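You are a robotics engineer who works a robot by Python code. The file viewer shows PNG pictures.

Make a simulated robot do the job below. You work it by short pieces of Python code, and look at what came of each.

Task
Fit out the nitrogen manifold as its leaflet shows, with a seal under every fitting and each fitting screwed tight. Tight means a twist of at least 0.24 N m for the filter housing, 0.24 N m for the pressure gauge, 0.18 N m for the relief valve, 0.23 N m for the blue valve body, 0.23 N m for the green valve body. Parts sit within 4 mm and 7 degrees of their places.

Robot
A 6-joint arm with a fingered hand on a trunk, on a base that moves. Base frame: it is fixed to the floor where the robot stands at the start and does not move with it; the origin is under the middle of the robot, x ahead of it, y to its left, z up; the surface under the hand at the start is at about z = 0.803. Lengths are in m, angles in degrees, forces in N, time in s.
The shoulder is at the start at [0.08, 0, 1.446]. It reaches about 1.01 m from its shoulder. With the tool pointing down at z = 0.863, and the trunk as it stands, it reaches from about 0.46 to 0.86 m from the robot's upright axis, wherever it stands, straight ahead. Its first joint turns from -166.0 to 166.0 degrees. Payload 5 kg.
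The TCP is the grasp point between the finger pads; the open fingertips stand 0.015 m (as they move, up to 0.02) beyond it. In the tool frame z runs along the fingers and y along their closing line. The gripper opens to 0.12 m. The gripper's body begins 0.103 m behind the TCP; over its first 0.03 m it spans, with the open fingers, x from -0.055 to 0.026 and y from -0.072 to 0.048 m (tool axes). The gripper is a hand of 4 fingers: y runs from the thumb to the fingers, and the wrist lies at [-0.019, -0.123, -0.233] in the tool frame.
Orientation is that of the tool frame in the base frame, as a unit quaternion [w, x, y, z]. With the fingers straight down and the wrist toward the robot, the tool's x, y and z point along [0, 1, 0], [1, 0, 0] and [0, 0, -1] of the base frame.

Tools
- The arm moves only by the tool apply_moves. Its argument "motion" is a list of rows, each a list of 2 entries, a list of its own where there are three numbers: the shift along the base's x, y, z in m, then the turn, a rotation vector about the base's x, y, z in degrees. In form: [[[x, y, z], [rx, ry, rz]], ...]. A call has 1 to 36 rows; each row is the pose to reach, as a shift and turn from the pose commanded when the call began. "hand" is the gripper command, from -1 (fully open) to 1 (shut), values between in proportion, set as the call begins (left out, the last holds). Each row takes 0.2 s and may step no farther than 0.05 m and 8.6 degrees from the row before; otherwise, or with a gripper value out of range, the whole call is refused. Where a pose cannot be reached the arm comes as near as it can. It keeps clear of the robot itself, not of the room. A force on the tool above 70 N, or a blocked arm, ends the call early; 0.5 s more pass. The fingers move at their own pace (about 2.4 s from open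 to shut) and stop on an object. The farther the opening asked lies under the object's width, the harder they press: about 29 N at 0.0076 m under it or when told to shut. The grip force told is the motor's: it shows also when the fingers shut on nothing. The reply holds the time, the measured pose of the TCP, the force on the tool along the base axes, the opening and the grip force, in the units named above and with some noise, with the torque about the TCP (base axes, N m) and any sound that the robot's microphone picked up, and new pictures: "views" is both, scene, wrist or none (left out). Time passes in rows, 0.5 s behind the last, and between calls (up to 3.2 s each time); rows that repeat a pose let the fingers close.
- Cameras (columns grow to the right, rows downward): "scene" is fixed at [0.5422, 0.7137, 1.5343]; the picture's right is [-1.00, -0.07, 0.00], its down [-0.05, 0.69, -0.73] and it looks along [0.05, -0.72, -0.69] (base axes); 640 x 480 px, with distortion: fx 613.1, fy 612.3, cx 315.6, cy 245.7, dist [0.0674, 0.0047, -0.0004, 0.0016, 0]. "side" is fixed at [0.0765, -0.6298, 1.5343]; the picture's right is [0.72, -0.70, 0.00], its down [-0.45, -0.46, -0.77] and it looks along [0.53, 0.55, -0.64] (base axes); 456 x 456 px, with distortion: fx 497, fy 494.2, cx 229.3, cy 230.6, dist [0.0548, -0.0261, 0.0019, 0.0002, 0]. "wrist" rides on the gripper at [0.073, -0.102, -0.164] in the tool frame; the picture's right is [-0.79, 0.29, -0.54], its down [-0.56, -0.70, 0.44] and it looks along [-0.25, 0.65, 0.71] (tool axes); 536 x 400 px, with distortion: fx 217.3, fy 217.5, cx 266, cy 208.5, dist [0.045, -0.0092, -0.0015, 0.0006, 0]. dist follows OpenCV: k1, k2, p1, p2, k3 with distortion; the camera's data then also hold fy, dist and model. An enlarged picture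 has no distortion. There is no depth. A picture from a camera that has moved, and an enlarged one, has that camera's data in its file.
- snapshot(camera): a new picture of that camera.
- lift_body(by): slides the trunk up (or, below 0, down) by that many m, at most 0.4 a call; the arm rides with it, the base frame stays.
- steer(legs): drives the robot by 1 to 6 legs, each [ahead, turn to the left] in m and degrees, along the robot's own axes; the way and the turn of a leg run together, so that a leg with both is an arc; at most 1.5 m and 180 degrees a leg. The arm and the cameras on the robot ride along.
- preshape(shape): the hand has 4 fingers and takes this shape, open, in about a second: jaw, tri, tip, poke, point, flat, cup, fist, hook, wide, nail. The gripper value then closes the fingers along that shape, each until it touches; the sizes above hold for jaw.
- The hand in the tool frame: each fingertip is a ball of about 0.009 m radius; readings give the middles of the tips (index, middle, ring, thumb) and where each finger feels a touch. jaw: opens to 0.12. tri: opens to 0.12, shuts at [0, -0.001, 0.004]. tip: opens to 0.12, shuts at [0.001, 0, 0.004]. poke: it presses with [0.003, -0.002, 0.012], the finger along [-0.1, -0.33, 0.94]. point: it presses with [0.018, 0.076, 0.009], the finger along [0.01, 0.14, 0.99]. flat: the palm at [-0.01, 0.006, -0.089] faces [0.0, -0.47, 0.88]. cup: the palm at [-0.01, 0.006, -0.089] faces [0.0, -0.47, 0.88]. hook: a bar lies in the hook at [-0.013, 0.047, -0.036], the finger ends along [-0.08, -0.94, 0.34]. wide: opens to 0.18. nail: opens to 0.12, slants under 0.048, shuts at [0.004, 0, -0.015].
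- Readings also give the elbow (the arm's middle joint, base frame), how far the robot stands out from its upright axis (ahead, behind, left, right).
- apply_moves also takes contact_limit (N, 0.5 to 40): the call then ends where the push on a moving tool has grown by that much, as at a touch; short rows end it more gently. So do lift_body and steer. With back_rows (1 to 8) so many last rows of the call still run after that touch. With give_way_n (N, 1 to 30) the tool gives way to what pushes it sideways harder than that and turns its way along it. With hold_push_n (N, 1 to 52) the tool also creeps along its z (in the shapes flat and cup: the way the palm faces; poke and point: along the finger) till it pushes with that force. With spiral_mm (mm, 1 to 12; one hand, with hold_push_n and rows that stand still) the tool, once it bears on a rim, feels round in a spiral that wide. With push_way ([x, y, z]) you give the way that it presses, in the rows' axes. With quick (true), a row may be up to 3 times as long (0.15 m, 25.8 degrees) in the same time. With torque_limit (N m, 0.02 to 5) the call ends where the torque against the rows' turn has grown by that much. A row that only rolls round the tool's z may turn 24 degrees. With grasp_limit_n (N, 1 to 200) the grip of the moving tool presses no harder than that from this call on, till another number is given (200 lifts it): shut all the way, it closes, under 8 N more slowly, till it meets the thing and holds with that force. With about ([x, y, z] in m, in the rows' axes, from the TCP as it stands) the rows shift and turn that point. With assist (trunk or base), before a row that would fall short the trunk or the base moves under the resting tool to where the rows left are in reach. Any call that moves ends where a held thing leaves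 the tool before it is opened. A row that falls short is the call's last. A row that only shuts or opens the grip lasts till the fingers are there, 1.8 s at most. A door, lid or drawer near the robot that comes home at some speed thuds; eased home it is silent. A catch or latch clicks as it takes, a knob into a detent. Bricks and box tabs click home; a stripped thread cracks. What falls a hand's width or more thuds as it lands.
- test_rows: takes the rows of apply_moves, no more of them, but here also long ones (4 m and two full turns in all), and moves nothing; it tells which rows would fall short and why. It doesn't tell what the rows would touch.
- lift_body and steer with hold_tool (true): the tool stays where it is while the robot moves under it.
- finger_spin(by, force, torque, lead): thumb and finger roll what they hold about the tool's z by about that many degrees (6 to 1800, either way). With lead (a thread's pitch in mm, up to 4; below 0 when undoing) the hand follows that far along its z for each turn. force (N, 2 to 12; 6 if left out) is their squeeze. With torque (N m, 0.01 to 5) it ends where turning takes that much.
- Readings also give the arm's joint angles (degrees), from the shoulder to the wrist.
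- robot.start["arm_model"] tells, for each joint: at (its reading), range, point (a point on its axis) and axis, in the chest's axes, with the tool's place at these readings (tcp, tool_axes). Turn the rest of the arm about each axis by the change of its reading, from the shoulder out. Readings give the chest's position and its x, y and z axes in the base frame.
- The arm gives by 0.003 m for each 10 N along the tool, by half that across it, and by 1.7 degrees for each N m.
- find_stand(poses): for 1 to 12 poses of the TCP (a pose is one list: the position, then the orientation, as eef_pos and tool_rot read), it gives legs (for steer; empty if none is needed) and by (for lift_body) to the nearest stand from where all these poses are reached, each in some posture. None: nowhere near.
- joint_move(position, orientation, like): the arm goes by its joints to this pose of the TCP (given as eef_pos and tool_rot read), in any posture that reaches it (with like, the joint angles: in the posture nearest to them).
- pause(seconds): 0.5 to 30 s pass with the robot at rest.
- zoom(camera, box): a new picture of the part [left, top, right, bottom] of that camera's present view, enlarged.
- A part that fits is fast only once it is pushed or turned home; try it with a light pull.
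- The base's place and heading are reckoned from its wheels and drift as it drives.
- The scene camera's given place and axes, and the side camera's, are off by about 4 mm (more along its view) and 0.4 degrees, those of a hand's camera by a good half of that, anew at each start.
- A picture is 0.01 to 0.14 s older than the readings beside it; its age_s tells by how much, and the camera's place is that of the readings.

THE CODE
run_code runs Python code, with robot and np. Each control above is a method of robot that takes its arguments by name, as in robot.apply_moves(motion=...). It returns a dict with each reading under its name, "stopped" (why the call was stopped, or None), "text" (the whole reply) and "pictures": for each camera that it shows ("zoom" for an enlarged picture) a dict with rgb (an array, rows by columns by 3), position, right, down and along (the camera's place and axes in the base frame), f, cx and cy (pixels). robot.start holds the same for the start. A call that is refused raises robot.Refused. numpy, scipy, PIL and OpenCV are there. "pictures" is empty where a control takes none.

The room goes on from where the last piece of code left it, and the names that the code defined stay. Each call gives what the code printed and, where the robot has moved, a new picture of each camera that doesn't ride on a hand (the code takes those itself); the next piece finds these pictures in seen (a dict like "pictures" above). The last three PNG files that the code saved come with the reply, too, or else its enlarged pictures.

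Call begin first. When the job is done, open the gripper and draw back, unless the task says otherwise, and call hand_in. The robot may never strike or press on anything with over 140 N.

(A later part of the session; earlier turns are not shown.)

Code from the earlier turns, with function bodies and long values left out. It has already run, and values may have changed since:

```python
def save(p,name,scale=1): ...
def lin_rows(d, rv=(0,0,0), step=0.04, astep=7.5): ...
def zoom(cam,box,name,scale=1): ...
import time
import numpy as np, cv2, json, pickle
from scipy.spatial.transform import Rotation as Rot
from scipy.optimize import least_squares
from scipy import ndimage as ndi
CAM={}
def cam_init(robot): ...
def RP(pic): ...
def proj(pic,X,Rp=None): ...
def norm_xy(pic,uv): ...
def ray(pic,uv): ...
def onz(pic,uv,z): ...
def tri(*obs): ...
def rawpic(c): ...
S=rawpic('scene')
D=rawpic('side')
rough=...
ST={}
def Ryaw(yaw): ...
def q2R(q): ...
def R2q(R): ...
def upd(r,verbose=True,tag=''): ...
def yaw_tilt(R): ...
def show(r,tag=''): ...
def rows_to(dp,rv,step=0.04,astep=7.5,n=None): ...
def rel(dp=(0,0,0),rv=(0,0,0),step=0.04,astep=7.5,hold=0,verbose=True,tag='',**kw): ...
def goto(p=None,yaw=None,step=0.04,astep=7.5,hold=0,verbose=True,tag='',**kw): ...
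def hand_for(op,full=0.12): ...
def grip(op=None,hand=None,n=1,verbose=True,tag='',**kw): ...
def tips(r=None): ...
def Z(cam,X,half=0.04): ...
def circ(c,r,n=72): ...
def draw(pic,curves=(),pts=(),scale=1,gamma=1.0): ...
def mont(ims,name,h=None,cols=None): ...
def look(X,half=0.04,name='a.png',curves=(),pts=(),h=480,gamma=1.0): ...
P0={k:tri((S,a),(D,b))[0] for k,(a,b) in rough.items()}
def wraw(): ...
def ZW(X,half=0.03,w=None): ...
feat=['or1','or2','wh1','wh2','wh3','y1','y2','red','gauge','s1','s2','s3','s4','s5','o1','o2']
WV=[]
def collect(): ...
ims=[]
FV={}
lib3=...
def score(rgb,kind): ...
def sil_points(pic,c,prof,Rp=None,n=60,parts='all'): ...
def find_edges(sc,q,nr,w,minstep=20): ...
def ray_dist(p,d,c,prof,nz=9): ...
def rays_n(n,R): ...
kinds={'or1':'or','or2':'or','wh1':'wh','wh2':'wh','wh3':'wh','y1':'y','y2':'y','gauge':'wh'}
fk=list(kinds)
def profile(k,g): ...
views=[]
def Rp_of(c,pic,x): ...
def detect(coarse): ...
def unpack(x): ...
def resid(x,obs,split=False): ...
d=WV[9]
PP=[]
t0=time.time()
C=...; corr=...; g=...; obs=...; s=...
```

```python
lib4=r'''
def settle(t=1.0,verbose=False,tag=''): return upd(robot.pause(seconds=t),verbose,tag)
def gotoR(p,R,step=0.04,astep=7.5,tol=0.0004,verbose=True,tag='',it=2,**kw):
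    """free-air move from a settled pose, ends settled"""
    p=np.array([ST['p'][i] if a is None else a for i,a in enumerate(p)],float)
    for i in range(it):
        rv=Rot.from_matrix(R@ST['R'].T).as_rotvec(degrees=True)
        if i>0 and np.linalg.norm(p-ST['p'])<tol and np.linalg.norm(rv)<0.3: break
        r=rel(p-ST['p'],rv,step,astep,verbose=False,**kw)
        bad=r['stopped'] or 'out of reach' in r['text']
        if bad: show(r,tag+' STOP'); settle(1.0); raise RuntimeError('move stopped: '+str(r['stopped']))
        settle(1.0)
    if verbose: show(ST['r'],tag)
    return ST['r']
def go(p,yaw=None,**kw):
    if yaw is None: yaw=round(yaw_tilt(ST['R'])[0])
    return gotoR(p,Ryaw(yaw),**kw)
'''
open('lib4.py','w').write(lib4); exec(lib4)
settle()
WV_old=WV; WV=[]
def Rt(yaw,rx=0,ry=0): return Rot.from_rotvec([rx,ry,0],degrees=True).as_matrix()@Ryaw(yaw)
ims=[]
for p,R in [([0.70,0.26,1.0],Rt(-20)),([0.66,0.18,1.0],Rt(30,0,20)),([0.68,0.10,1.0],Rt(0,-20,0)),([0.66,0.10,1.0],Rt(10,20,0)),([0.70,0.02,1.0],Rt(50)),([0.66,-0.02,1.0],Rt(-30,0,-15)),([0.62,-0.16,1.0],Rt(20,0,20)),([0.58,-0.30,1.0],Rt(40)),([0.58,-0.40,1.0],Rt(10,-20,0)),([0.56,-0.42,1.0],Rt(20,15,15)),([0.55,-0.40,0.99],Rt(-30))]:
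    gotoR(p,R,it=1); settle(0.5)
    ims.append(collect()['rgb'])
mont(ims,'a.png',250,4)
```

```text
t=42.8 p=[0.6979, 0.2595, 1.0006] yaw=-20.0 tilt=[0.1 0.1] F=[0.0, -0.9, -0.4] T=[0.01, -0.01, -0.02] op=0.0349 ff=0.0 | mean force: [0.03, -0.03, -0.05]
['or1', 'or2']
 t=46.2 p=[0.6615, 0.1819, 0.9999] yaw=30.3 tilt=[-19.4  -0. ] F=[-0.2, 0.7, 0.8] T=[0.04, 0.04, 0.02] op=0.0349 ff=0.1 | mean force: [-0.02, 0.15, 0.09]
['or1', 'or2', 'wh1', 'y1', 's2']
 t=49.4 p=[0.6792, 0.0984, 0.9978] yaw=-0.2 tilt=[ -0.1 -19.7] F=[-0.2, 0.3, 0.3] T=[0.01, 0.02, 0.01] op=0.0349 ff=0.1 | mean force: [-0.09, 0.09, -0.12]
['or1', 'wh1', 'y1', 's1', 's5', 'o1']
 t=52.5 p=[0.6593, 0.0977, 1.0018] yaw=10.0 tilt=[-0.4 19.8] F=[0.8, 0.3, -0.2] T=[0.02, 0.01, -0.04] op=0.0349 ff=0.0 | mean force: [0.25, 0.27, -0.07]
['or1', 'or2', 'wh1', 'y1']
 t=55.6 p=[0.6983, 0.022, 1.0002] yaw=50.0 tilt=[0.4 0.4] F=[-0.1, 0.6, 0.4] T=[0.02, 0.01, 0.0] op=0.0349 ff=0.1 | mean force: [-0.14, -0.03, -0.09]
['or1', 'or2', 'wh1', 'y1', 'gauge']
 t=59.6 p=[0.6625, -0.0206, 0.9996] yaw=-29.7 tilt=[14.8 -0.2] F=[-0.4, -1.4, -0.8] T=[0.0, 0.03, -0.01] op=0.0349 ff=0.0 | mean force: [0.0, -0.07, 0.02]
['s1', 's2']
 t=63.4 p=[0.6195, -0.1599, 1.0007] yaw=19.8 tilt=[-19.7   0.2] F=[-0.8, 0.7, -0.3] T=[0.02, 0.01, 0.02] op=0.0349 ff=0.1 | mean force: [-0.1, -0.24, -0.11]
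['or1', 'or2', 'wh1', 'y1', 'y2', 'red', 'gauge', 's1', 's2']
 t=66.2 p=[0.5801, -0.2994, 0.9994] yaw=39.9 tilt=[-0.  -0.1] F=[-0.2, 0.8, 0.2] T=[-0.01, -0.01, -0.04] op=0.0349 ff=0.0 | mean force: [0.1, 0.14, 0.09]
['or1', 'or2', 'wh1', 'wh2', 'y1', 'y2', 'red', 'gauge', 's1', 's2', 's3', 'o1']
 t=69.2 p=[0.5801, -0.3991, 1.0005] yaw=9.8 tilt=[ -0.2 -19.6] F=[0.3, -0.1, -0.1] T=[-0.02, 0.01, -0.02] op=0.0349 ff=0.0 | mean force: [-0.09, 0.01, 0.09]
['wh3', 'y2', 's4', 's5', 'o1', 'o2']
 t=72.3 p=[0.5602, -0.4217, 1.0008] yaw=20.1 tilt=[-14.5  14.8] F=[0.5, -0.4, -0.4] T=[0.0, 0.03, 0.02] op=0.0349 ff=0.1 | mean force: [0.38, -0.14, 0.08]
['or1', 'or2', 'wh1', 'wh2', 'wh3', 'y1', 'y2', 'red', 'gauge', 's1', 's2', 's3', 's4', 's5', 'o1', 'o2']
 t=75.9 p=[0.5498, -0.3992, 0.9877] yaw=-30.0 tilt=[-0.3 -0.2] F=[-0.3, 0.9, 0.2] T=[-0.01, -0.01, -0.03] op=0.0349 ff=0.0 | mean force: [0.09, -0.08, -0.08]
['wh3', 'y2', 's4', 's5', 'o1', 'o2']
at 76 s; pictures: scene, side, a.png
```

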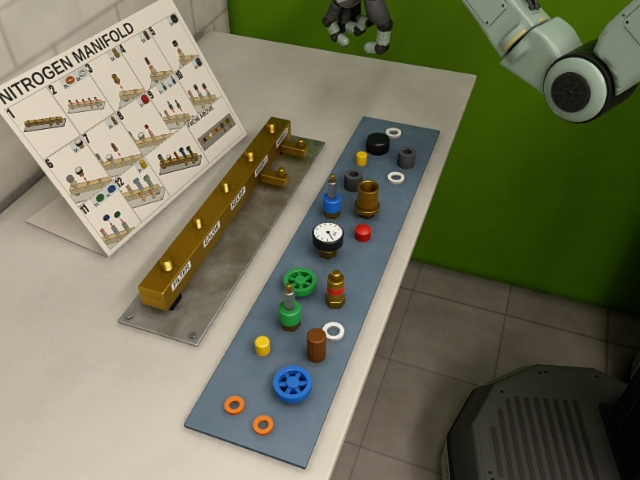

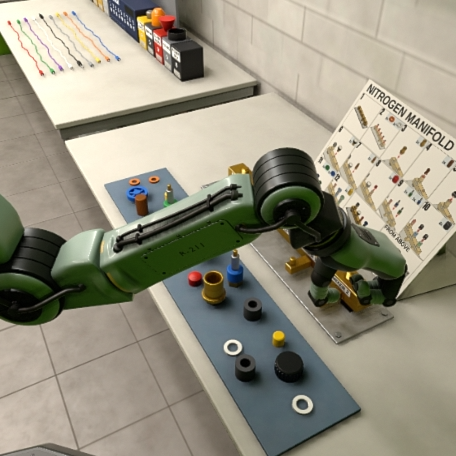

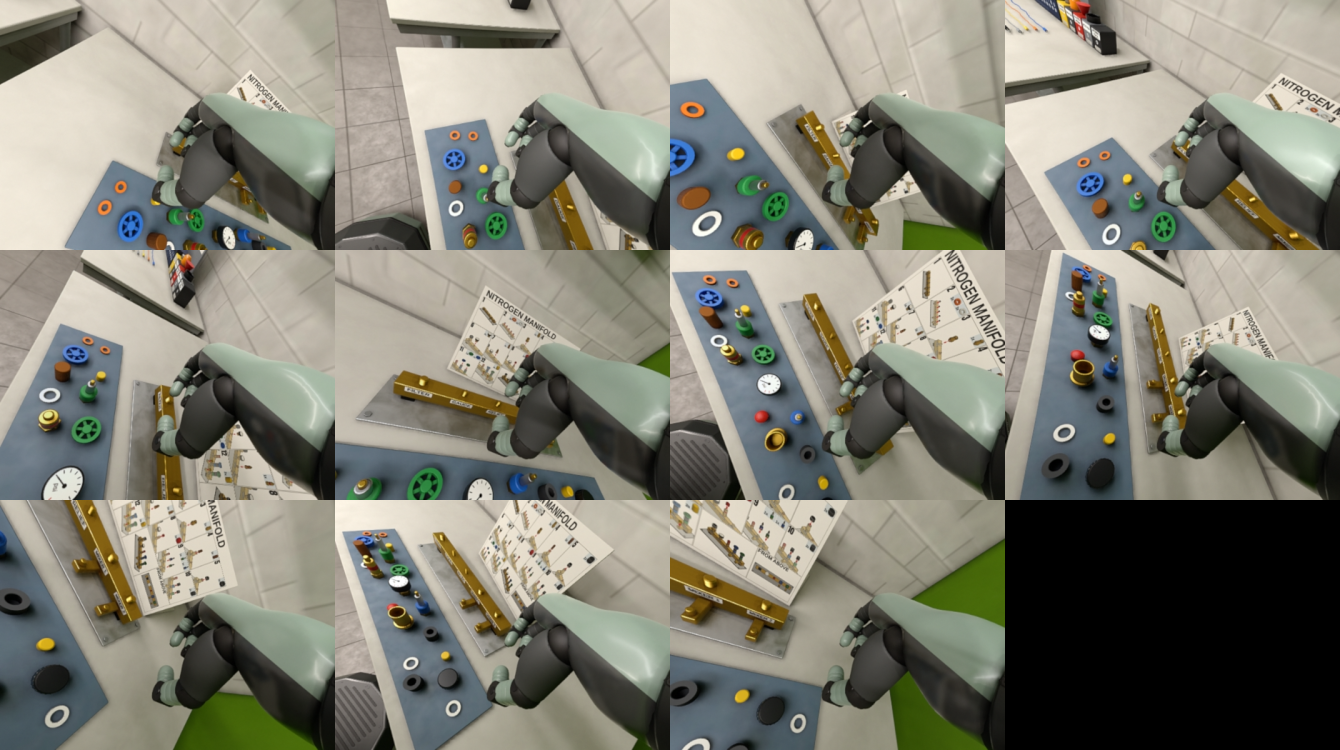

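```python
views=[]
for k in fk:
    for c in ['scene','side']: views.append((k,c,FV[k][c],-1))
    for i,d in enumerate(WV):
        if k in d: views.append((k,'wrist',d[k],i))
for it in range(4):
    obs=detect(it<2)
    x0=np.r_[corr['scene'],corr['side'],corr['wrist'],g,np.concatenate([C[k] for k in fk])]
    s=least_squares(resid,x0,args=(obs,),loss='soft_l1',f_scale=1.0,x_scale='jac',max_nfev=100,xtol=1e-12,ftol=1e-10)
    corr,g,C=unpack(s.x.copy())
    print(it,len(obs),s.cost,g.round(4),s.nfev)
for c in corr: print(c,np.degrees(corr[c][:3]).round(2),(corr[c][3:]*1000).round(1))
print({k:v.round(4) for k,v in C.items()})
print([(o[0],o[1][:2],o[3],round(float(np.sqrt(np.median(r**2))*0.3),2)) for o,r in zip(obs,resid(s.x,obs,True))])
```

```text
0 39 552.5691148842077 [0.8083 0.0056 0.0128 0.0158 0.0224 0.0104 0.8559 0.0232] 10
1 39 556.008148890411 [0.8083 0.0056 0.0128 0.0158 0.0224 0.0104 0.8559 0.0232] 5
2 38 201.78800242931334 [0.8085 0.0055 0.0128 0.0158 0.0218 0.0104 0.8561 0.0231] 6
3 38 195.52641306738246 [0.8085 0.0055 0.0128 0.0159 0.0218 0.0104 0.8562 0.0232] 7
scene [0.43 0.02 0.56] [-4.3 -5.9  1.9]
side [-0.26  0.3  -0.17] [8.1 4.1 8.2]
wrist [-0.34  0.83 -0.78] [ 1.8  2.3 -2.9]
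{'or1': array([0.6844, 0.2716]), 'or2': array([0.6424, 0.2977]), 'wh1': array([0.5594, 0.1364]), 'wh2': array([ 0.4597, -0.247 ]), 'wh3': array([ 0.4627, -0.4009]), 'y1': array([0.6593, 0.1768]), 'y2': array([ 0.5274, -0.2937]), 'gauge': array([ 0.5785, -0.0329])}
[('or1', 'sc', -1, 0.12), ('or1', 'si', -1, 0.12), ('or1', 'wr', 0, 0.27), ('or1', 'wr', 1, 0.11), ('or1', 'wr', 2, 0.5), ('or2', 'sc', -1, 0.2), ('or2', 'si', -1, 0.1), ('or2', 'wr', 0, 0.07), ('or2', 'wr', 1, 0.22), ('wh1', 'sc', -1, 0.16), ('wh1', 'si', -1, 0.31), ('wh1', 'wr', 1, 0.64), ('wh1', 'wr', 2, 0.35), ('wh1', 'wr', 3, 0.34), ('wh1', 'wr', 4, 0.37), ('wh2', 'sc', -1, 0.09), ('wh2', 'si', -1, 0.4), ('wh2', 'wr', 7, 0.3), ('wh3', 'sc', -1, 0.13), ('wh3', 'si', -1, 0.16), ('wh3', 'wr', 8, 0.26), ('y1', 'sc', -1, 0.29), ('y1', 'si', -1, 0.09), ('y1', 'wr', 1, 0.48), ('y1', 'wr', 2, 0.65), ('y1', 'wr', 3, 0.29), ('y1', 'wr', 4, 0.12), ('y2', 'sc', -1, 0.14), ('y2', 'si', -1, 0.18), ('y2', 'wr', 6, 0.39), ('y2', 'wr', 7, 0.44), ('y2', 'wr', 8, 0.49), ('y2', 'wr', 9, 0.67), ('y2', 'wr', 10, 0.66), ('gauge', 'sc', -1, 0.06), ('gauge', 'si', -1, 0.28), ('gauge', 'wr', 4, 0.35), ('gauge', 'wr', 6, 0.31)]
at 76 s; pictures: none, as the robot has not moved
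```

```python
nW=len(WV)
def resid2(x,obs,sp,sr,sf,split=False):
    cr,g,C=unpack(x[:42]); out=[]; ff=x[42:45]; pp=x[45:].reshape(-1,6)
    for k,c,pic,i,n,E in obs:
        xx=cr[c]+(pp[i] if c=='wrist' else 0)
        R,p=Rp_of(c,pic,xx); n=n*(1+ff[['scene','side','wrist'].index(c)])
        out.append(ray_dist(p,rays_n(n,R),C[k],profile(k,g))/0.0003*(1 if split else 0.4))
    if split: return out
    for c in cr: out.append(cr[c][:3]/np.radians(0.4)*0.5); out.append(cr[c][3:]/0.004*0.5)
    out+= [ff/sf,(pp[:,:3]/np.radians(sr)).ravel(),(pp[:,3:]/sp).ravel()]
    return np.concatenate(out)
for sp,sr,sf in [(1e-5,1e-3,0.01),(0.0005,0.1,1e-5),(0.0005,0.1,0.01)]:
    x0=np.r_[s.x,np.zeros(3+6*nW)]
    s2=least_squares(resid2,x0,args=(obs,sp,sr,sf),loss='soft_l1',f_scale=1.0,x_scale='jac',max_nfev=30,xtol=1e-12,ftol=1e-8)
    cr,g2,C2=unpack(s2.x[:42]); print('---',s2.cost,g2.round(4),s2.x[42:45].round(4))
    for c in cr: print(c,np.degrees(cr[c][:3]).round(2),(cr[c][3:]*1000).round(1))
    print({k:v.round(4).tolist() for k,v in C2.items()})
    print([round(float(np.sqrt(np.median(r**2))*0.3),2) for o,r in zip(obs,resid2(s2.x,obs,sp,sr,sf,True))])
pp=s2.x[45:].reshape(-1,6); print(np.c_[np.degrees(pp[:,:3]),pp[:,3:]*1000].round(2))
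```

```text
--- 180.49216755409412 [0.8085 0.0055 0.0128 0.0159 0.0218 0.0104 0.8562 0.0231] [-0.0164  0.0167 -0.0044]
scene [ 0.23 -0.14  0.58] [ -6.9  -2.5 -11. ]
side [-0.08  0.15 -0.22] [ 5.9  0.9 21.6]
wrist [-0.32  0.88 -0.79] [ 2.   2.2 -3.9]
{'or1': [0.6844, 0.2717], 'or2': [0.6424, 0.2978], 'wh1': [0.5594, 0.1364], 'wh2': [0.4598, -0.2469], 'wh3': [0.4627, -0.4006], 'y1': [0.6593, 0.1768], 'y2': [0.5273, -0.2937], 'gauge': [0.5785, -0.0329]}
[0.1, 0.12, 0.28, 0.2, 0.46, 0.09, 0.2, 0.12, 0.16, 0.04, 0.2, 0.7, 0.35, 0.32, 0.36, 0.09, 0.27, 0.37, 0.08, 0.07, 0.11, 0.15, 0.18, 0.55, 0.64, 0.23, 0.17, 0.05, 0.08, 0.3, 0.41, 0.52, 0.62, 0.69, 0.06, 0.22, 0.26, 0.27]
--- 48.282513456230724 [0.8076 0.0053 0.0128 0.0159 0.0219 0.0104 0.8557 0.0231] [-0. -0. -0.]
scene [0.15 0.14 0.34] [-3.  -0.5  6.6]
side [-0.   -0.07 -0.01] [ 2.3 -1.   3. ]
wrist [-0.05  0.12 -0.33] [-2.3 -0.5 -3. ]
{'or1': [0.6852, 0.2706], 'or2': [0.643, 0.2966], 'wh1': [0.5606, 0.1362], 'wh2': [0.4609, -0.247], 'wh3': [0.4635, -0.4018], 'y1': [0.6603, 0.1763], 'y2': [0.5284, -0.2941], 'gauge': [0.5792, -0.0322]}
[0.07, 0.08, 0.09, 0.18, 0.23, 0.09, 0.13, 0.1, 0.14, 0.07, 0.05, 0.06, 0.05, 0.04, 0.03, 0.04, 0.05, 0.04, 0.07, 0.04, 0.04, 0.08, 0.08, 0.03, 0.11, 0.04, 0.04, 0.1, 0.06, 0.04, 0.03, 0.04, 0.24, 0.04, 0.02, 0.04, 0.03, 0.05]
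--- 47.44667053650909 [0.8076 0.0053 0.0128 0.0159 0.0219 0.0104 0.8556 0.0231] [-0.0059 -0.0008 -0.001 ]
scene [0.07 0.09 0.34] [-3.7  0.9  2.2]
side [-0.04 -0.03 -0.02] [ 2.9 -0.2  3. ]
wrist [-0.09  0.12 -0.35] [-2.5 -0.1 -3.3]
{'or1': [0.6852, 0.2706], 'or2': [0.643, 0.2966], 'wh1': [0.5605, 0.1362], 'wh2': [0.4609, -0.247], 'wh3': [0.4634, -0.4017], 'y1': [0.6603, 0.1763], 'y2': [0.5282, -0.2941], 'gauge': [0.5791, -0.0323]}
[0.06, 0.07, 0.09, 0.18, 0.26, 0.09, 0.13, 0.1, 0.15, 0.05, 0.04, 0.06, 0.05, 0.03, 0.04, 0.04, 0.04, 0.04, 0.07, 0.05, 0.04, 0.07, 0.1, 0.03, 0.1, 0.05, 0.04, 0.08, 0.07, 0.05, 0.03, 0.04, 0.24, 0.04, 0.03, 0.05, 0.03, 0.06]
[[ 0.01 -0.02 -0.01  0.    0.06  0.04]
 [ 0.09 -0.    0.07  0.05  0.37 -0.06]
 [-0.07  0.01 -0.04 -0.02 -0.35 -0.04]
 [-0.02  0.02 -0.02 -0.09 -0.12 -0.06]
 [ 0.04  0.03  0.03 -0.04  0.17 -0.09]
 [ 0.   -0.    0.   -0.    0.   -0.  ]
 [-0.08  0.06 -0.12 -0.32 -0.38  0.12]
 [ 0.01 -0.04  0.02  0.12  0.07  0.09]
 [ 0.05  0.01  0.02 -0.02  0.22 -0.08]
 [-0.09 -0.03 -0.02  0.09 -0.31  0.06]
 [ 0.03 -0.03  0.04  0.18  0.19  0.02]]
at 76 s; pictures: none, as the robot has not moved
```

```python
s2=least_squares(resid2,np.r_[s.x,np.zeros(3+6*nW)],args=(obs,0.0005,0.1,1e-5),loss='soft_l1',f_scale=1.0,x_scale='jac',max_nfev=30,xtol=1e-12,ftol=1e-8)
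corr,g,C=unpack(s2.x[:42].copy()); PPW=s2.x[45:].reshape(-1,6).copy()
for c in ['scene','side']: CAM[c]['R'],CAM[c]['p']=Rp_of(c,None,corr[c])
def RP(pic):
    c=pic.get('cam')
    if c in CAM: return CAM[c]['R'],CAM[c]['p']
    return Rp_of('wrist',pic,corr['wrist']+pic.get('dx',0))
for i,d in enumerate(WV):
    for k in d:
        if isinstance(d[k],dict): d[k]['dx']=PPW[i]
pickle.dump((CAM,corr,g,C),open('calib.pkl','wb'))
P1={k:tri((S,a),(D,b))[0] for k,(a,b) in rough.items()}
print({k:v.round(4).tolist() for k,v in P1.items()})
go([0.70,0.10,1.14],0,it=1)
SV={k:{c:Z(c,P1[k]-[0,0,0.006],0.02) for c in ['scene','side']} for k in ['s1','s2','s3','s4','s5','o1','o2']}
def crop(pic,X,half,size=300,curves=(),pts=(),gamma=1.0):
    """square cut round X, as a picture of its own"""
    R,p=RP(pic); uv=proj(pic,X); h=half*pic['f']/((np.array(X)-p)@R[2]); sc=size/(2*h)
    M=np.array([[sc,0,(size-1)/2-sc*uv[0]],[0,sc,(size-1)/2-sc*uv[1]]])
    q=dict(pic); q['rgb']=cv2.warpAffine(pic['rgb'],M,(size,size),flags=cv2.INTER_CUBIC); q['f']=pic['f']*sc; q['cx']=pic['cx']*sc+M[0,2]; q['cy']=pic['cy']*sc+M[1,2]
    if 'fy' in q: q['fy']=pic['fy']*sc
    return q
CR={k:{c:crop(SV[k][c],P1[k]-[0,0,0.006],0.02,300) for c in SV[k]} for k in SV}
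mont([draw(CR[k][c],gamma=0.7) for c in ['scene','side'] for k in ['s1','s2','s3','s4']],'a.png',300,4)
mont([draw(CR[k][c],gamma=0.7) for c in ['scene','side'] for k in ['s5','o1','o2']],'b.png',300,3)
```

```text
{'or1': [0.6854, 0.2702, 0.8131], 'or2': [0.6426, 0.2971, 0.814], 'wheelB': [0.6106, 0.2385, 0.828], 'elem': [0.5831, 0.1806, 0.8566], 'wh1': [0.5611, 0.1352, 0.8124], 'vG': [0.6238, 0.1277, 0.8958], 'wheelG': [0.6189, 0.0485, 0.8267], 'relief': [0.5604, 0.0757, 0.8761], 'gauge': [0.5799, -0.0309, 0.8553], 'red': [0.5213, -0.0781, 0.8252], 'vB': [0.5785, -0.1313, 0.8946], 'hous': [0.5154, -0.1402, 0.8697], 'sl1': [0.5432, -0.2171, 0.837], 'wh2': [0.4605, -0.2461, 0.8127], 'sl2': [0.4414, -0.2954, 0.8398], 'y2': [0.528, -0.2943, 0.8269], 'cap': [0.4968, -0.3439, 0.8322], 'wh3': [0.4638, -0.4012, 0.8128], 's1': [0.8164, 0.0756, 0.8753], 's2': [0.791, -0.0228, 0.8753], 's3': [0.7627, -0.118, 0.8768], 's4': [0.7351, -0.2137, 0.875], 's5': [0.7027, -0.3143, 0.8836], 'o1': [0.6748, -0.1991, 0.855], 'o2': [0.6475, -0.296, 0.8533]}
 t=80.8 p=[0.6987, 0.0996, 1.1412] yaw=-0.2 tilt=[ 0.3 -0. ] F=[-0.3, 0.2, 0.2] T=[0.01, 0.0, 0.0] op=0.0349 ff=0.0 | mean force: [-0.13, -0.21, -0.2]
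at 81 s; pictures: scene, side, a.png, b.png
```

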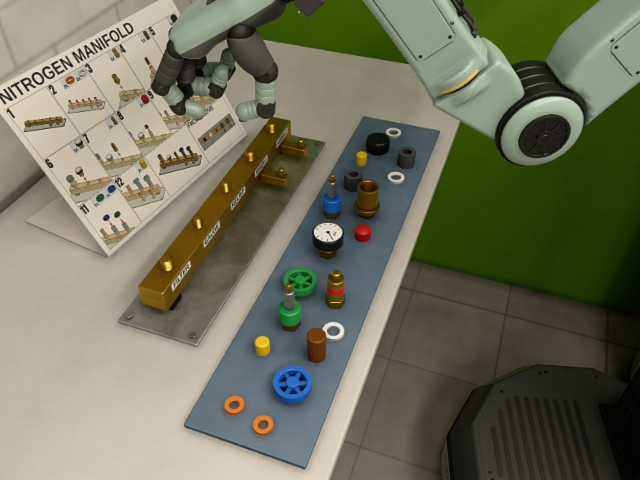

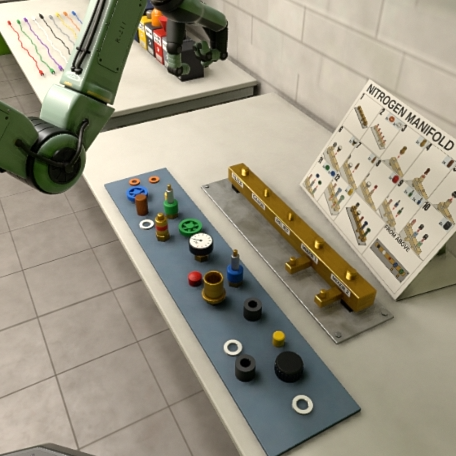

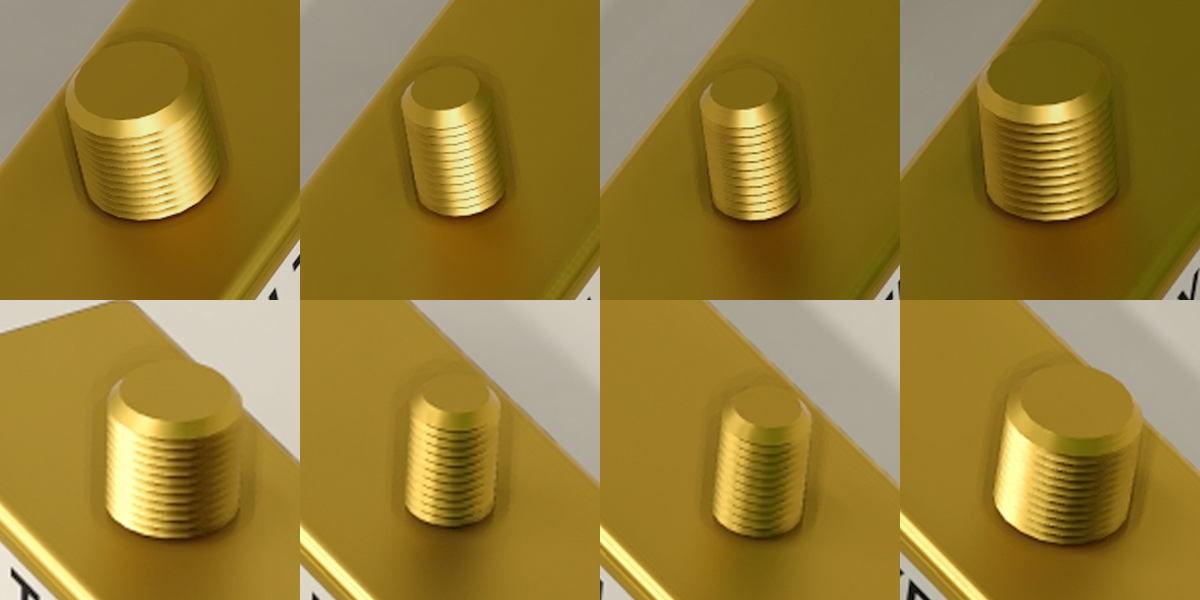

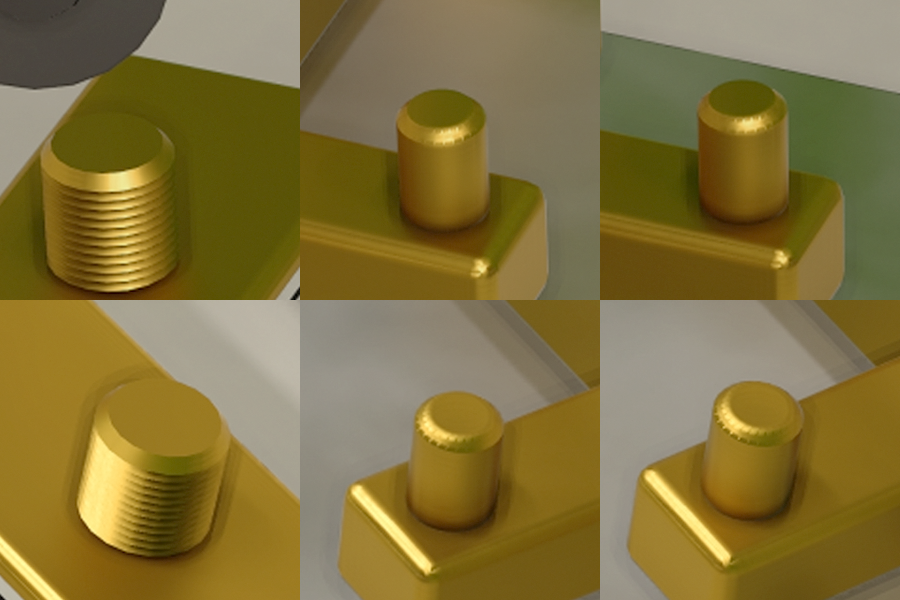

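```python
picks={'s1':((132,80),(176,90)),'s2':((145,88),(156,94)),'s3':((144,89),(167,107)),'s4':((145,73),(178,103)),'s5':((107,143),(165,119)),'o1':((142,108),(159,116)),'o2':((142,99),(154,107))}
TOP={}
for k,(a,b) in picks.items():
    X,e=tri((CR[k]['scene'],a),(CR[k]['side'],b)); TOP[k]=X; print(k,X.round(4),np.round(e,4))
def prof_curves(c,prof,pic=None):
    return [circ([c[0],c[1],z],r,40) for z,r in prof]
ims=[]
for c in ['scene','side']:
    for k in ['s1','s2','s4','s5','o1']:
        X=TOP[k]; r=0.009 if k in('s1','s4','s5') else 0.006
        ims.append(draw(CR[k][c],prof_curves(X,[(X[2],r-0.0015),(X[2]-0.018+(0.002 if k[0]=='o' else 0),r)]),gamma=0.7))
mont(ims,'a.png',300,5)
Q=np.array([TOP[f's{i}'] for i in range(1,6)]); print(np.diff(Q,axis=0).round(4), np.linalg.norm(np.diff(Q,axis=0),axis=1))
```

```text
s1 [0.8179 0.0726 0.8793] [0.0001 0.0001]
s2 [ 0.7904 -0.0238  0.8791] [0.0001 0.0001]
s3 [ 0.7629 -0.1201  0.8792] [0.0001 0.0001]
s4 [ 0.7354 -0.2168  0.879 ] [0.0001 0.0001]
s5 [ 0.708 -0.313  0.879] [0.0002 0.0002]
o1 [ 0.6755 -0.1997  0.8552] [0.0002 0.0002]
o2 [ 0.648  -0.2955  0.8552] [0.0004 0.0004]
[[-0.0275 -0.0964 -0.0002]
 [-0.0275 -0.0963  0.    ]
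 [-0.0275 -0.0967 -0.0001]
 [-0.0274 -0.0962 -0.    ]] [0.10026228 0.10016863 0.10054567 0.10000622]
at 81 s; pictures: a.png
```

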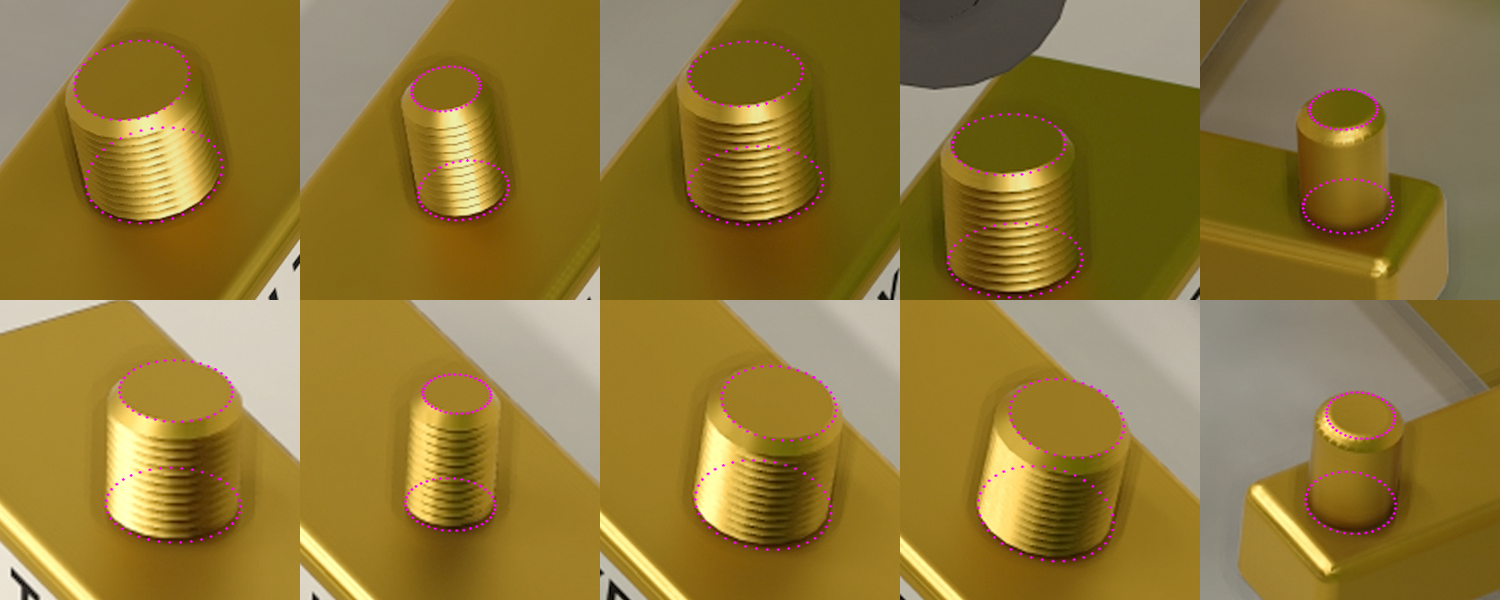

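```python
ZM=0.8076
tall=['hous','gauge','relief','vB','vG']
CT={}
for k in tall:
    X=np.r_[P1[k][:2],0.85]
    CT[k]={c:crop(Z(c,X,0.05),X,0.05,400) for c in ['scene','side']}
mont([draw(CT[k][c],gamma=0.7) for c in ['scene','side'] for k in tall[:3]],'a.png',400,3)
mont([draw(CT[k][c],gamma=0.7) for c in ['scene','side'] for k in tall[3:]],'b.png',400,2)
low=['elem','cap','red','sl1','sl2','wheelB','wheelG']
for k in low:
    X=np.r_[P1[k][:2],(P1[k][2]+ZM)/2]
    CT[k]={c:crop(Z(c,X,0.036),X,0.036,300) for c in ['scene','side']}
mont([draw(CT[k][c],gamma=0.7) for k in low for c in ['scene','side']],'c.png',300,4)
```

```text
at 81 s; pictures: a.png, b.png, c.png
```

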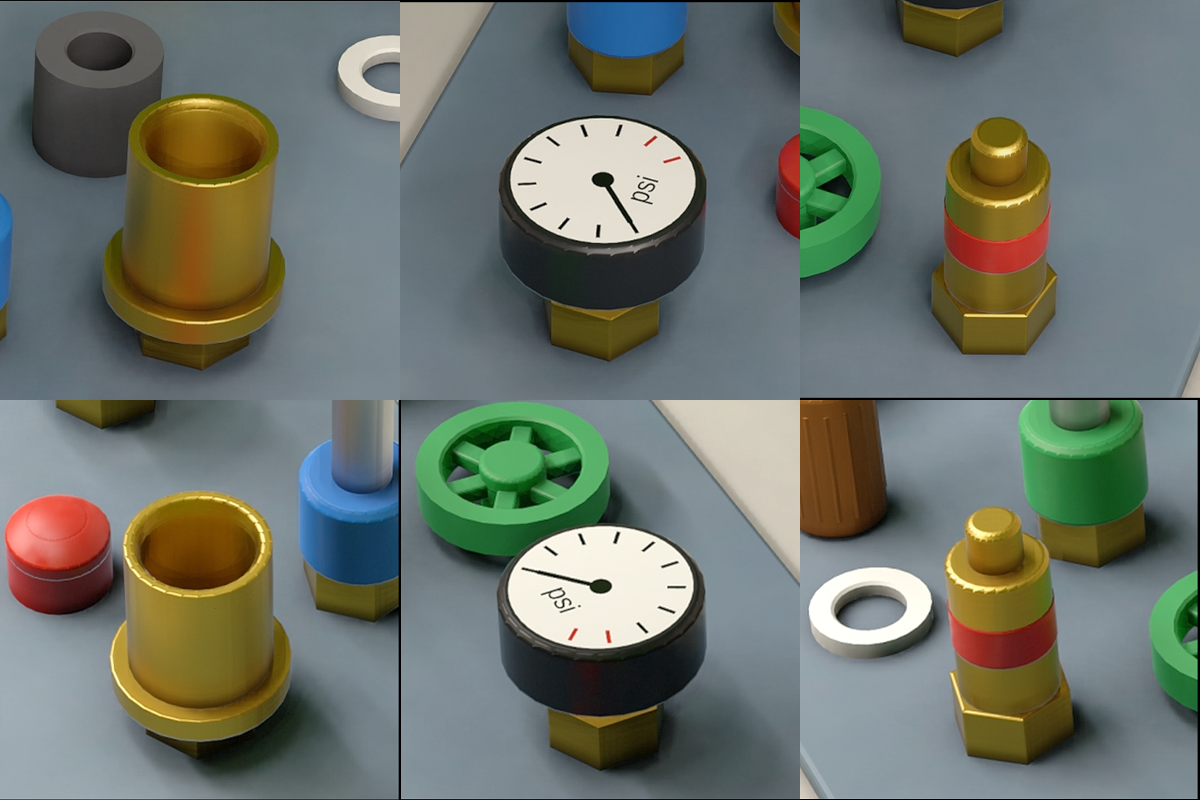

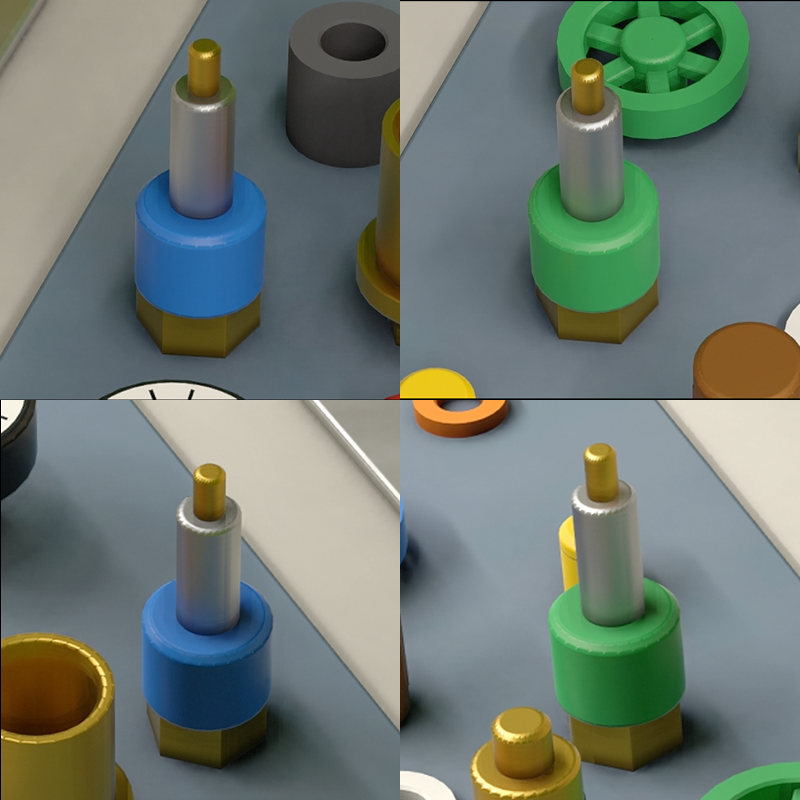

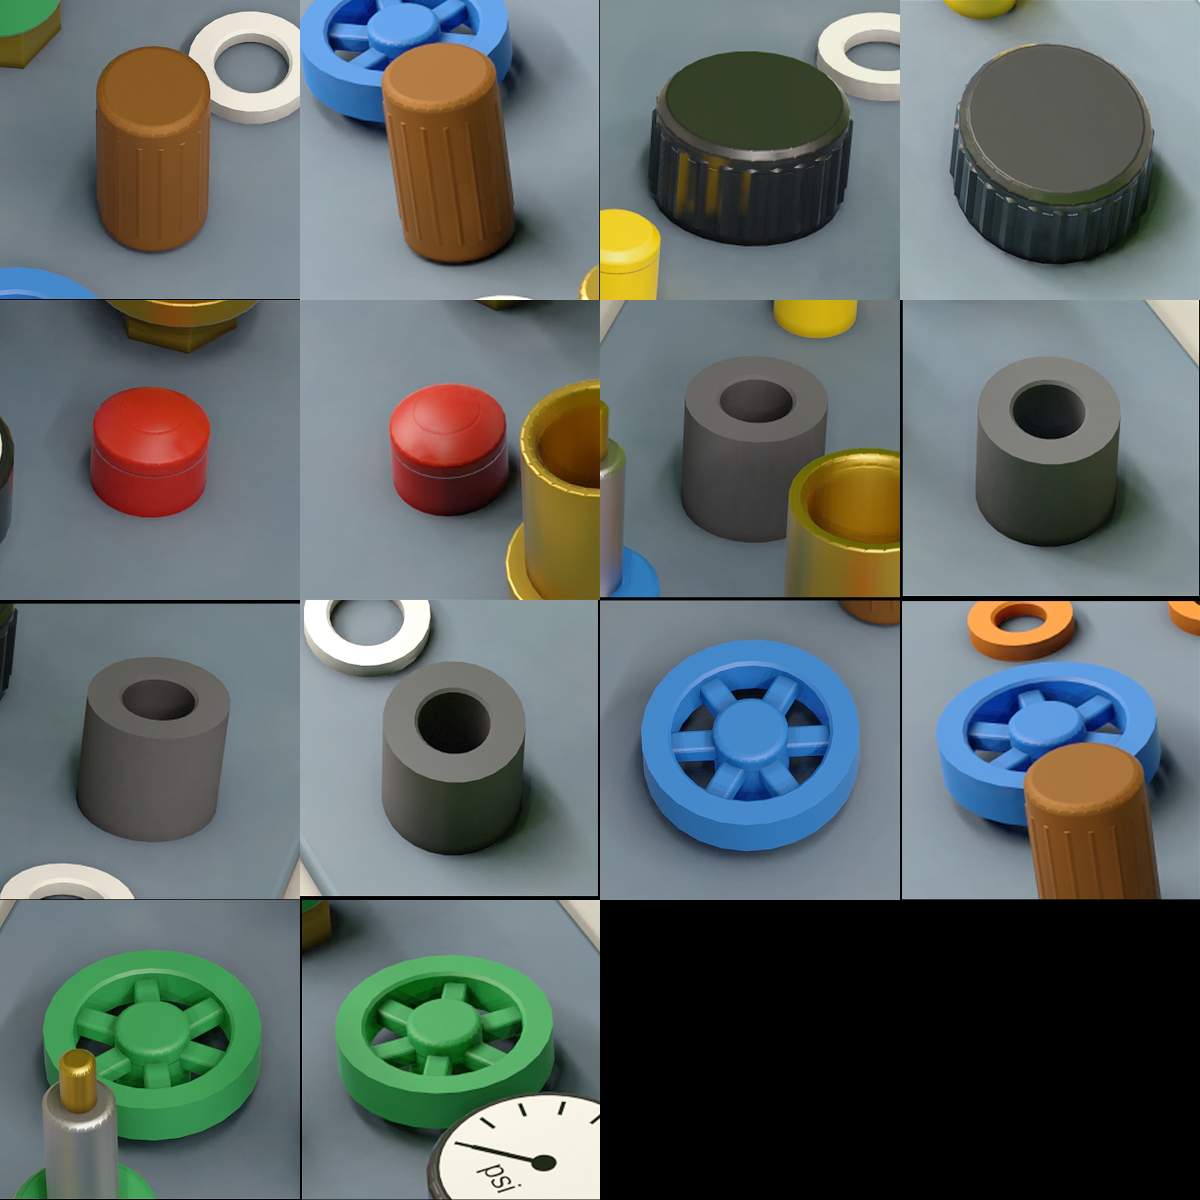

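```python
picks={'hous':((203,140),(198,143)),'gauge':((202.5,179.5),(200.5,186)),'relief':((199,134),(194,122)),'vB':((204.5,47),(210,71)),'vG':((187.5,68),(200,51)),
'elem':((153,84),(139,74)),'cap':((151,100),(155,119)),'red':((150,113),(148,113)),'sl1':((156,99),(149,110)),'sl2':((158,98),(154,121)),'wheelB':((151,133),(148,128)),'wheelG':((152,129),(144,125))}
for k,(a,b) in picks.items():
    X,e=tri((CT[k]['scene'],a),(CT[k]['side'],b)); TOP[k]=X; print(k,X.round(4),np.round(e,4),round(X[2]-ZM,4))
PROF={'hous':[(0,.017),(.014,.0225),(.021,.0225),(.063,.0185),(.063,.015)],
'gauge':[(0,.015),(.029,.0255),(.046,.0255),(.048,.023)],
'relief':[(0,.016),(.012,.016),(.056,.0128),(.068,.005)],
'vB':[(0,.017),(.014,.016),(.039,.016),(.074,.008),(.088,.0025)],
'elem':[(0,.0125),(.046,.0132),(.048,.011)],'cap':[(0,.0238),(.025,.0238),(.027,.021)],'red':[(0,.0138),(.016,.0138),(.021,.007)],
'sl1':[(0,.017),(.03,.017),(.03,.009)],'wheelB':[(.006,.026),(.018,.026),(.018,.009)]}
PROF['vG']=PROF['vB'];PROF['sl2']=PROF['sl1'];PROF['wheelG']=PROF['wheelB']
def ov(k,c): return draw(CT[k][c],prof_curves(TOP[k],[(ZM+z,r) for z,r in PROF[k]]),gamma=0.7)
mont([ov(k,c) for c in ['scene','side'] for k in tall[:4]],'a.png',380,4)
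mont([ov(k,c) for k in ['elem','cap','red','sl1','wheelB','wheelG'] for c in ['scene','side']],'b.png',300,4)
```

```text
hous [ 0.5158 -0.1396  0.8693] [0.0001 0.0001] 0.0617
gauge [ 0.5793 -0.0322  0.8556] [0. 0.] 0.048
relief [0.5612 0.0759 0.8739] [0.0002 0.0002] 0.0663
vB [ 0.5785 -0.1343  0.8952] [0.0001 0.0001] 0.0876
vG [0.626  0.1249 0.8952] [0.0002 0.0002] 0.0876
elem [0.5824 0.1793 0.8556] [0.0001 0.0001] 0.048
cap [ 0.497  -0.3446  0.8332] [0.0005 0.0005] 0.0256
red [ 0.5218 -0.0779  0.8283] [0.0001 0.0001] 0.0207
sl1 [ 0.5423 -0.2172  0.8373] [0. 0.] 0.0297
sl2 [ 0.4408 -0.297   0.8375] [0. 0.] 0.0299
wheelB [0.6104 0.238  0.8243] [0.0003 0.0003] 0.0167
wheelG [0.6182 0.049  0.8249] [0. 0.] 0.0173
at 81 s; pictures: a.png, b.png
```

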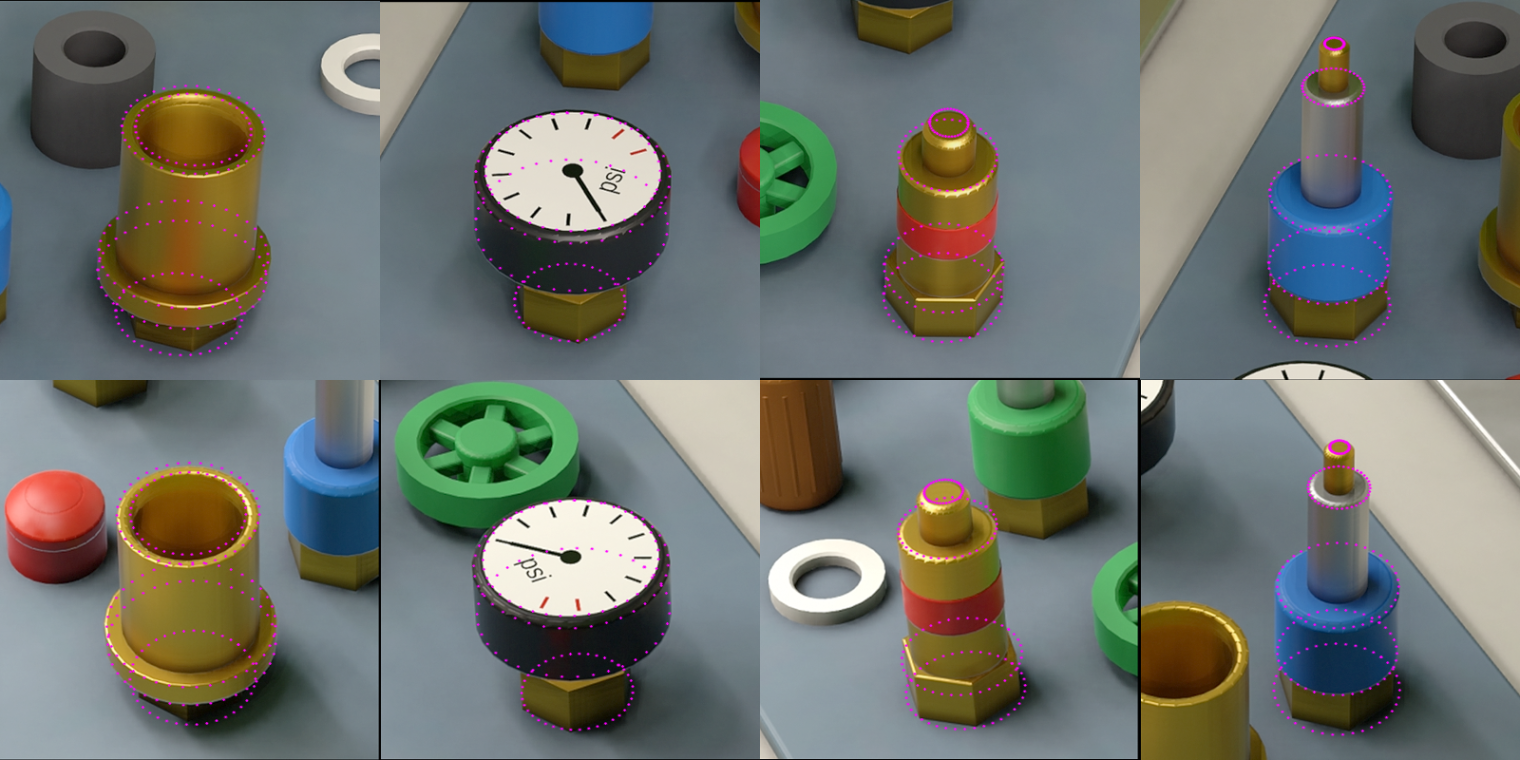

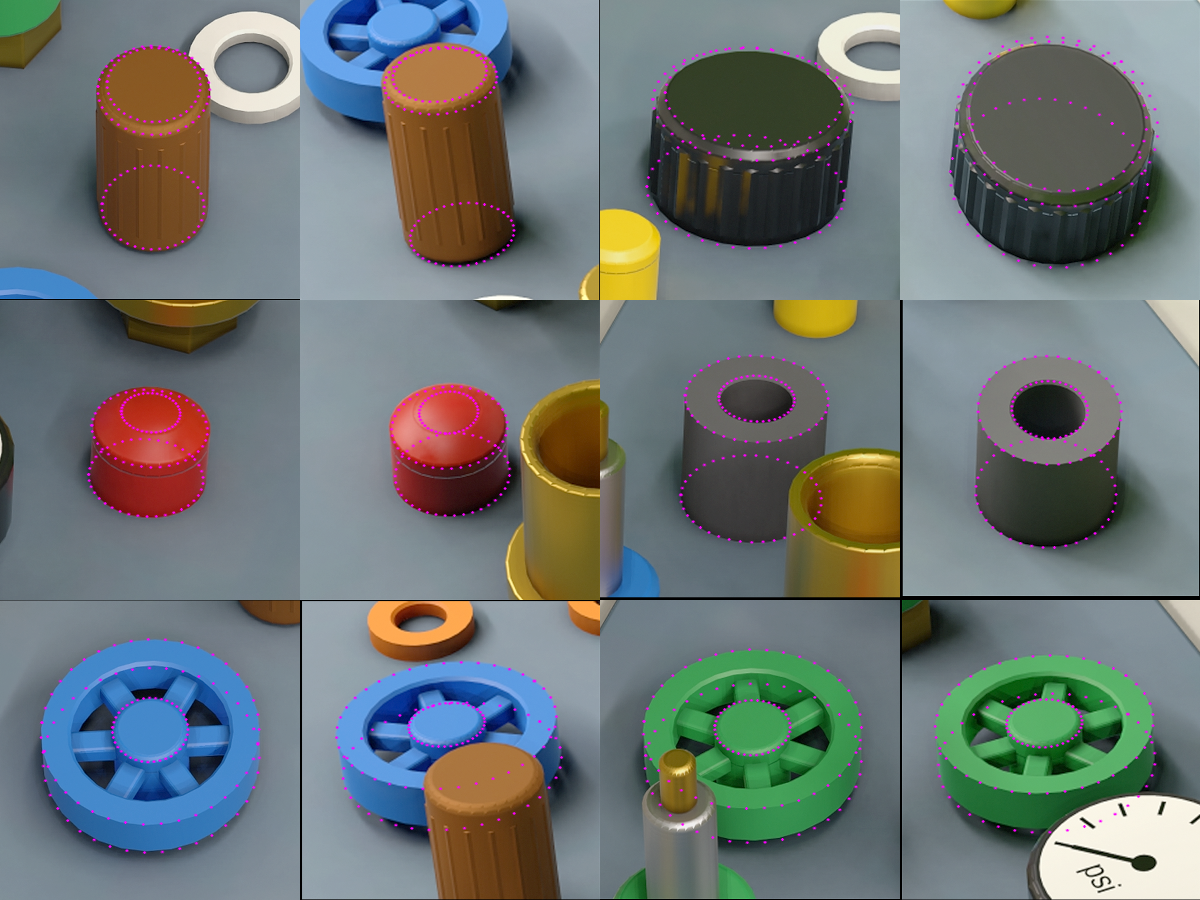

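```python
pc=np.array([0.66,0.12,1.05]); v=CAM['scene']['p']-pc; v/=np.linalg.norm(v)
yv=np.array([1,0,0.])-v*v[0]; yv/=np.linalg.norm(yv); Rside=np.array([v,yv,np.cross(v,yv)]).T
gotoR(pc,Rside,it=1)
def toolplane(pic,x0=0.004,yr=(-0.10,0.10),zr=(-0.12,0.03),ppm=2.4,grid=True):
    ys=np.arange(yr[0],yr[1],0.001/ppm); zs=np.arange(zr[0],zr[1],0.001/ppm); Y,Zz=np.meshgrid(ys,zs)
    X=ST['p']+np.stack([x0+0*Y,Y,Zz],-1)@ST['R'].T; uv=proj(pic,X).astype(np.float32)
    im=cv2.remap(pic['rgb'],uv[...,0],uv[...,1],cv2.INTER_LINEAR); im=(255*(im/255.)**0.6).astype(np.uint8)
    if grid:
        o=im.copy()
        for y in np.arange(-0.1,0.101,0.02): cv2.line(o,(int((y-yr[0])*1000*ppm),0),(int((y-yr[0])*1000*ppm),2000),(255,0,0) if abs(y)<1e-6 else (255,255,0),1)
        for z in np.arange(-0.12,0.031,0.02): cv2.line(o,(0,int((z-zr[0])*1000*ppm)),(2000,int((z-zr[0])*1000*ppm)),(255,0,0) if abs(z)<1e-6 else (255,255,0),1)
        im=cv2.addWeighted(im,0.6,o,0.4,0)
    for t in ST['r']['fingertips']: cv2.circle(im,(int((t[1]-yr[0])*1000*ppm),int((t[2]-zr[0])*1000*ppm)),int(9*ppm),(0,255,255),1)
    return im
ims=[]; HT={}
for shape,ops in [('nail',[0.042,0.026]),('tip',[0.06,0.045,0.026]),('tri',[0.06,0.032])]:
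    if ST['r']['shape']!=shape: upd(robot.preshape(shape=shape),False)
    for op in ops:
        grip(op,verbose=False); r=settle(0.7); print(shape,op,r['opening'],r['fingertips'])
        im=toolplane(Z('scene',ST['p']-ST['R'][:,2]*0.04,0.09)); cv2.putText(im,f'{shape} {op}',(5,20),0,0.6,(255,255,255),2); ims.append(im)
mont(ims,'a.png',360,3)
```

```text
t=83.5 p=[0.6604, 0.1203, 1.05] yaw=8.8 tilt=[-0.4 36.3] F=[0.2, 0.5, 0.6] T=[0.02, -0.02, -0.01] op=0.0349 ff=0.0 | mean force: [0.03, 0.13, -0.01]
nail 0.042 0.0422 [[0.0029, 0.0309, -0.0148], [-0.012, -0.0041, -0.0549], [-0.033, -0.0089, -0.0668], [0.0029, -0.0313, -0.0156]]
nail 0.026 0.0261 [[0.0039, 0.0217, -0.0148], [-0.0113, -0.0038, -0.0545], [-0.0336, -0.0082, -0.0654], [0.0034, -0.0232, -0.0166]]
tip 0.06 0.0603 [[-0.0001, 0.0382, 0.0049], [-0.0111, -0.0041, -0.0548], [-0.0329, -0.0079, -0.0649], [-0.0003, -0.0406, 0.004]]
tip 0.045 0.0433 [[-0.0003, 0.0313, 0.0039], [-0.0111, -0.0041, -0.0548], [-0.0332, -0.0082, -0.0655], [0.0004, -0.0327, 0.0049]]
tip 0.026 0.0231 [[0.0014, 0.0221, 0.0052], [-0.0113, -0.0043, -0.056], [-0.0332, -0.0082, -0.0655], [0.0005, -0.023, 0.0037]]
tri 0.06 0.0601 [[0.0104, 0.0388, 0.0053], [-0.011, 0.0398, 0.0056], [-0.0332, -0.0082, -0.0655], [0.0003, -0.0404, 0.0031]]
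tri 0.032 0.0333 [[0.0111, 0.0242, 0.0054], [-0.0113, 0.0241, 0.0037], [-0.033, -0.0078, -0.0643], [0.0004, -0.0259, 0.0026]]
at 99 s; pictures: scene, side, a.png
```

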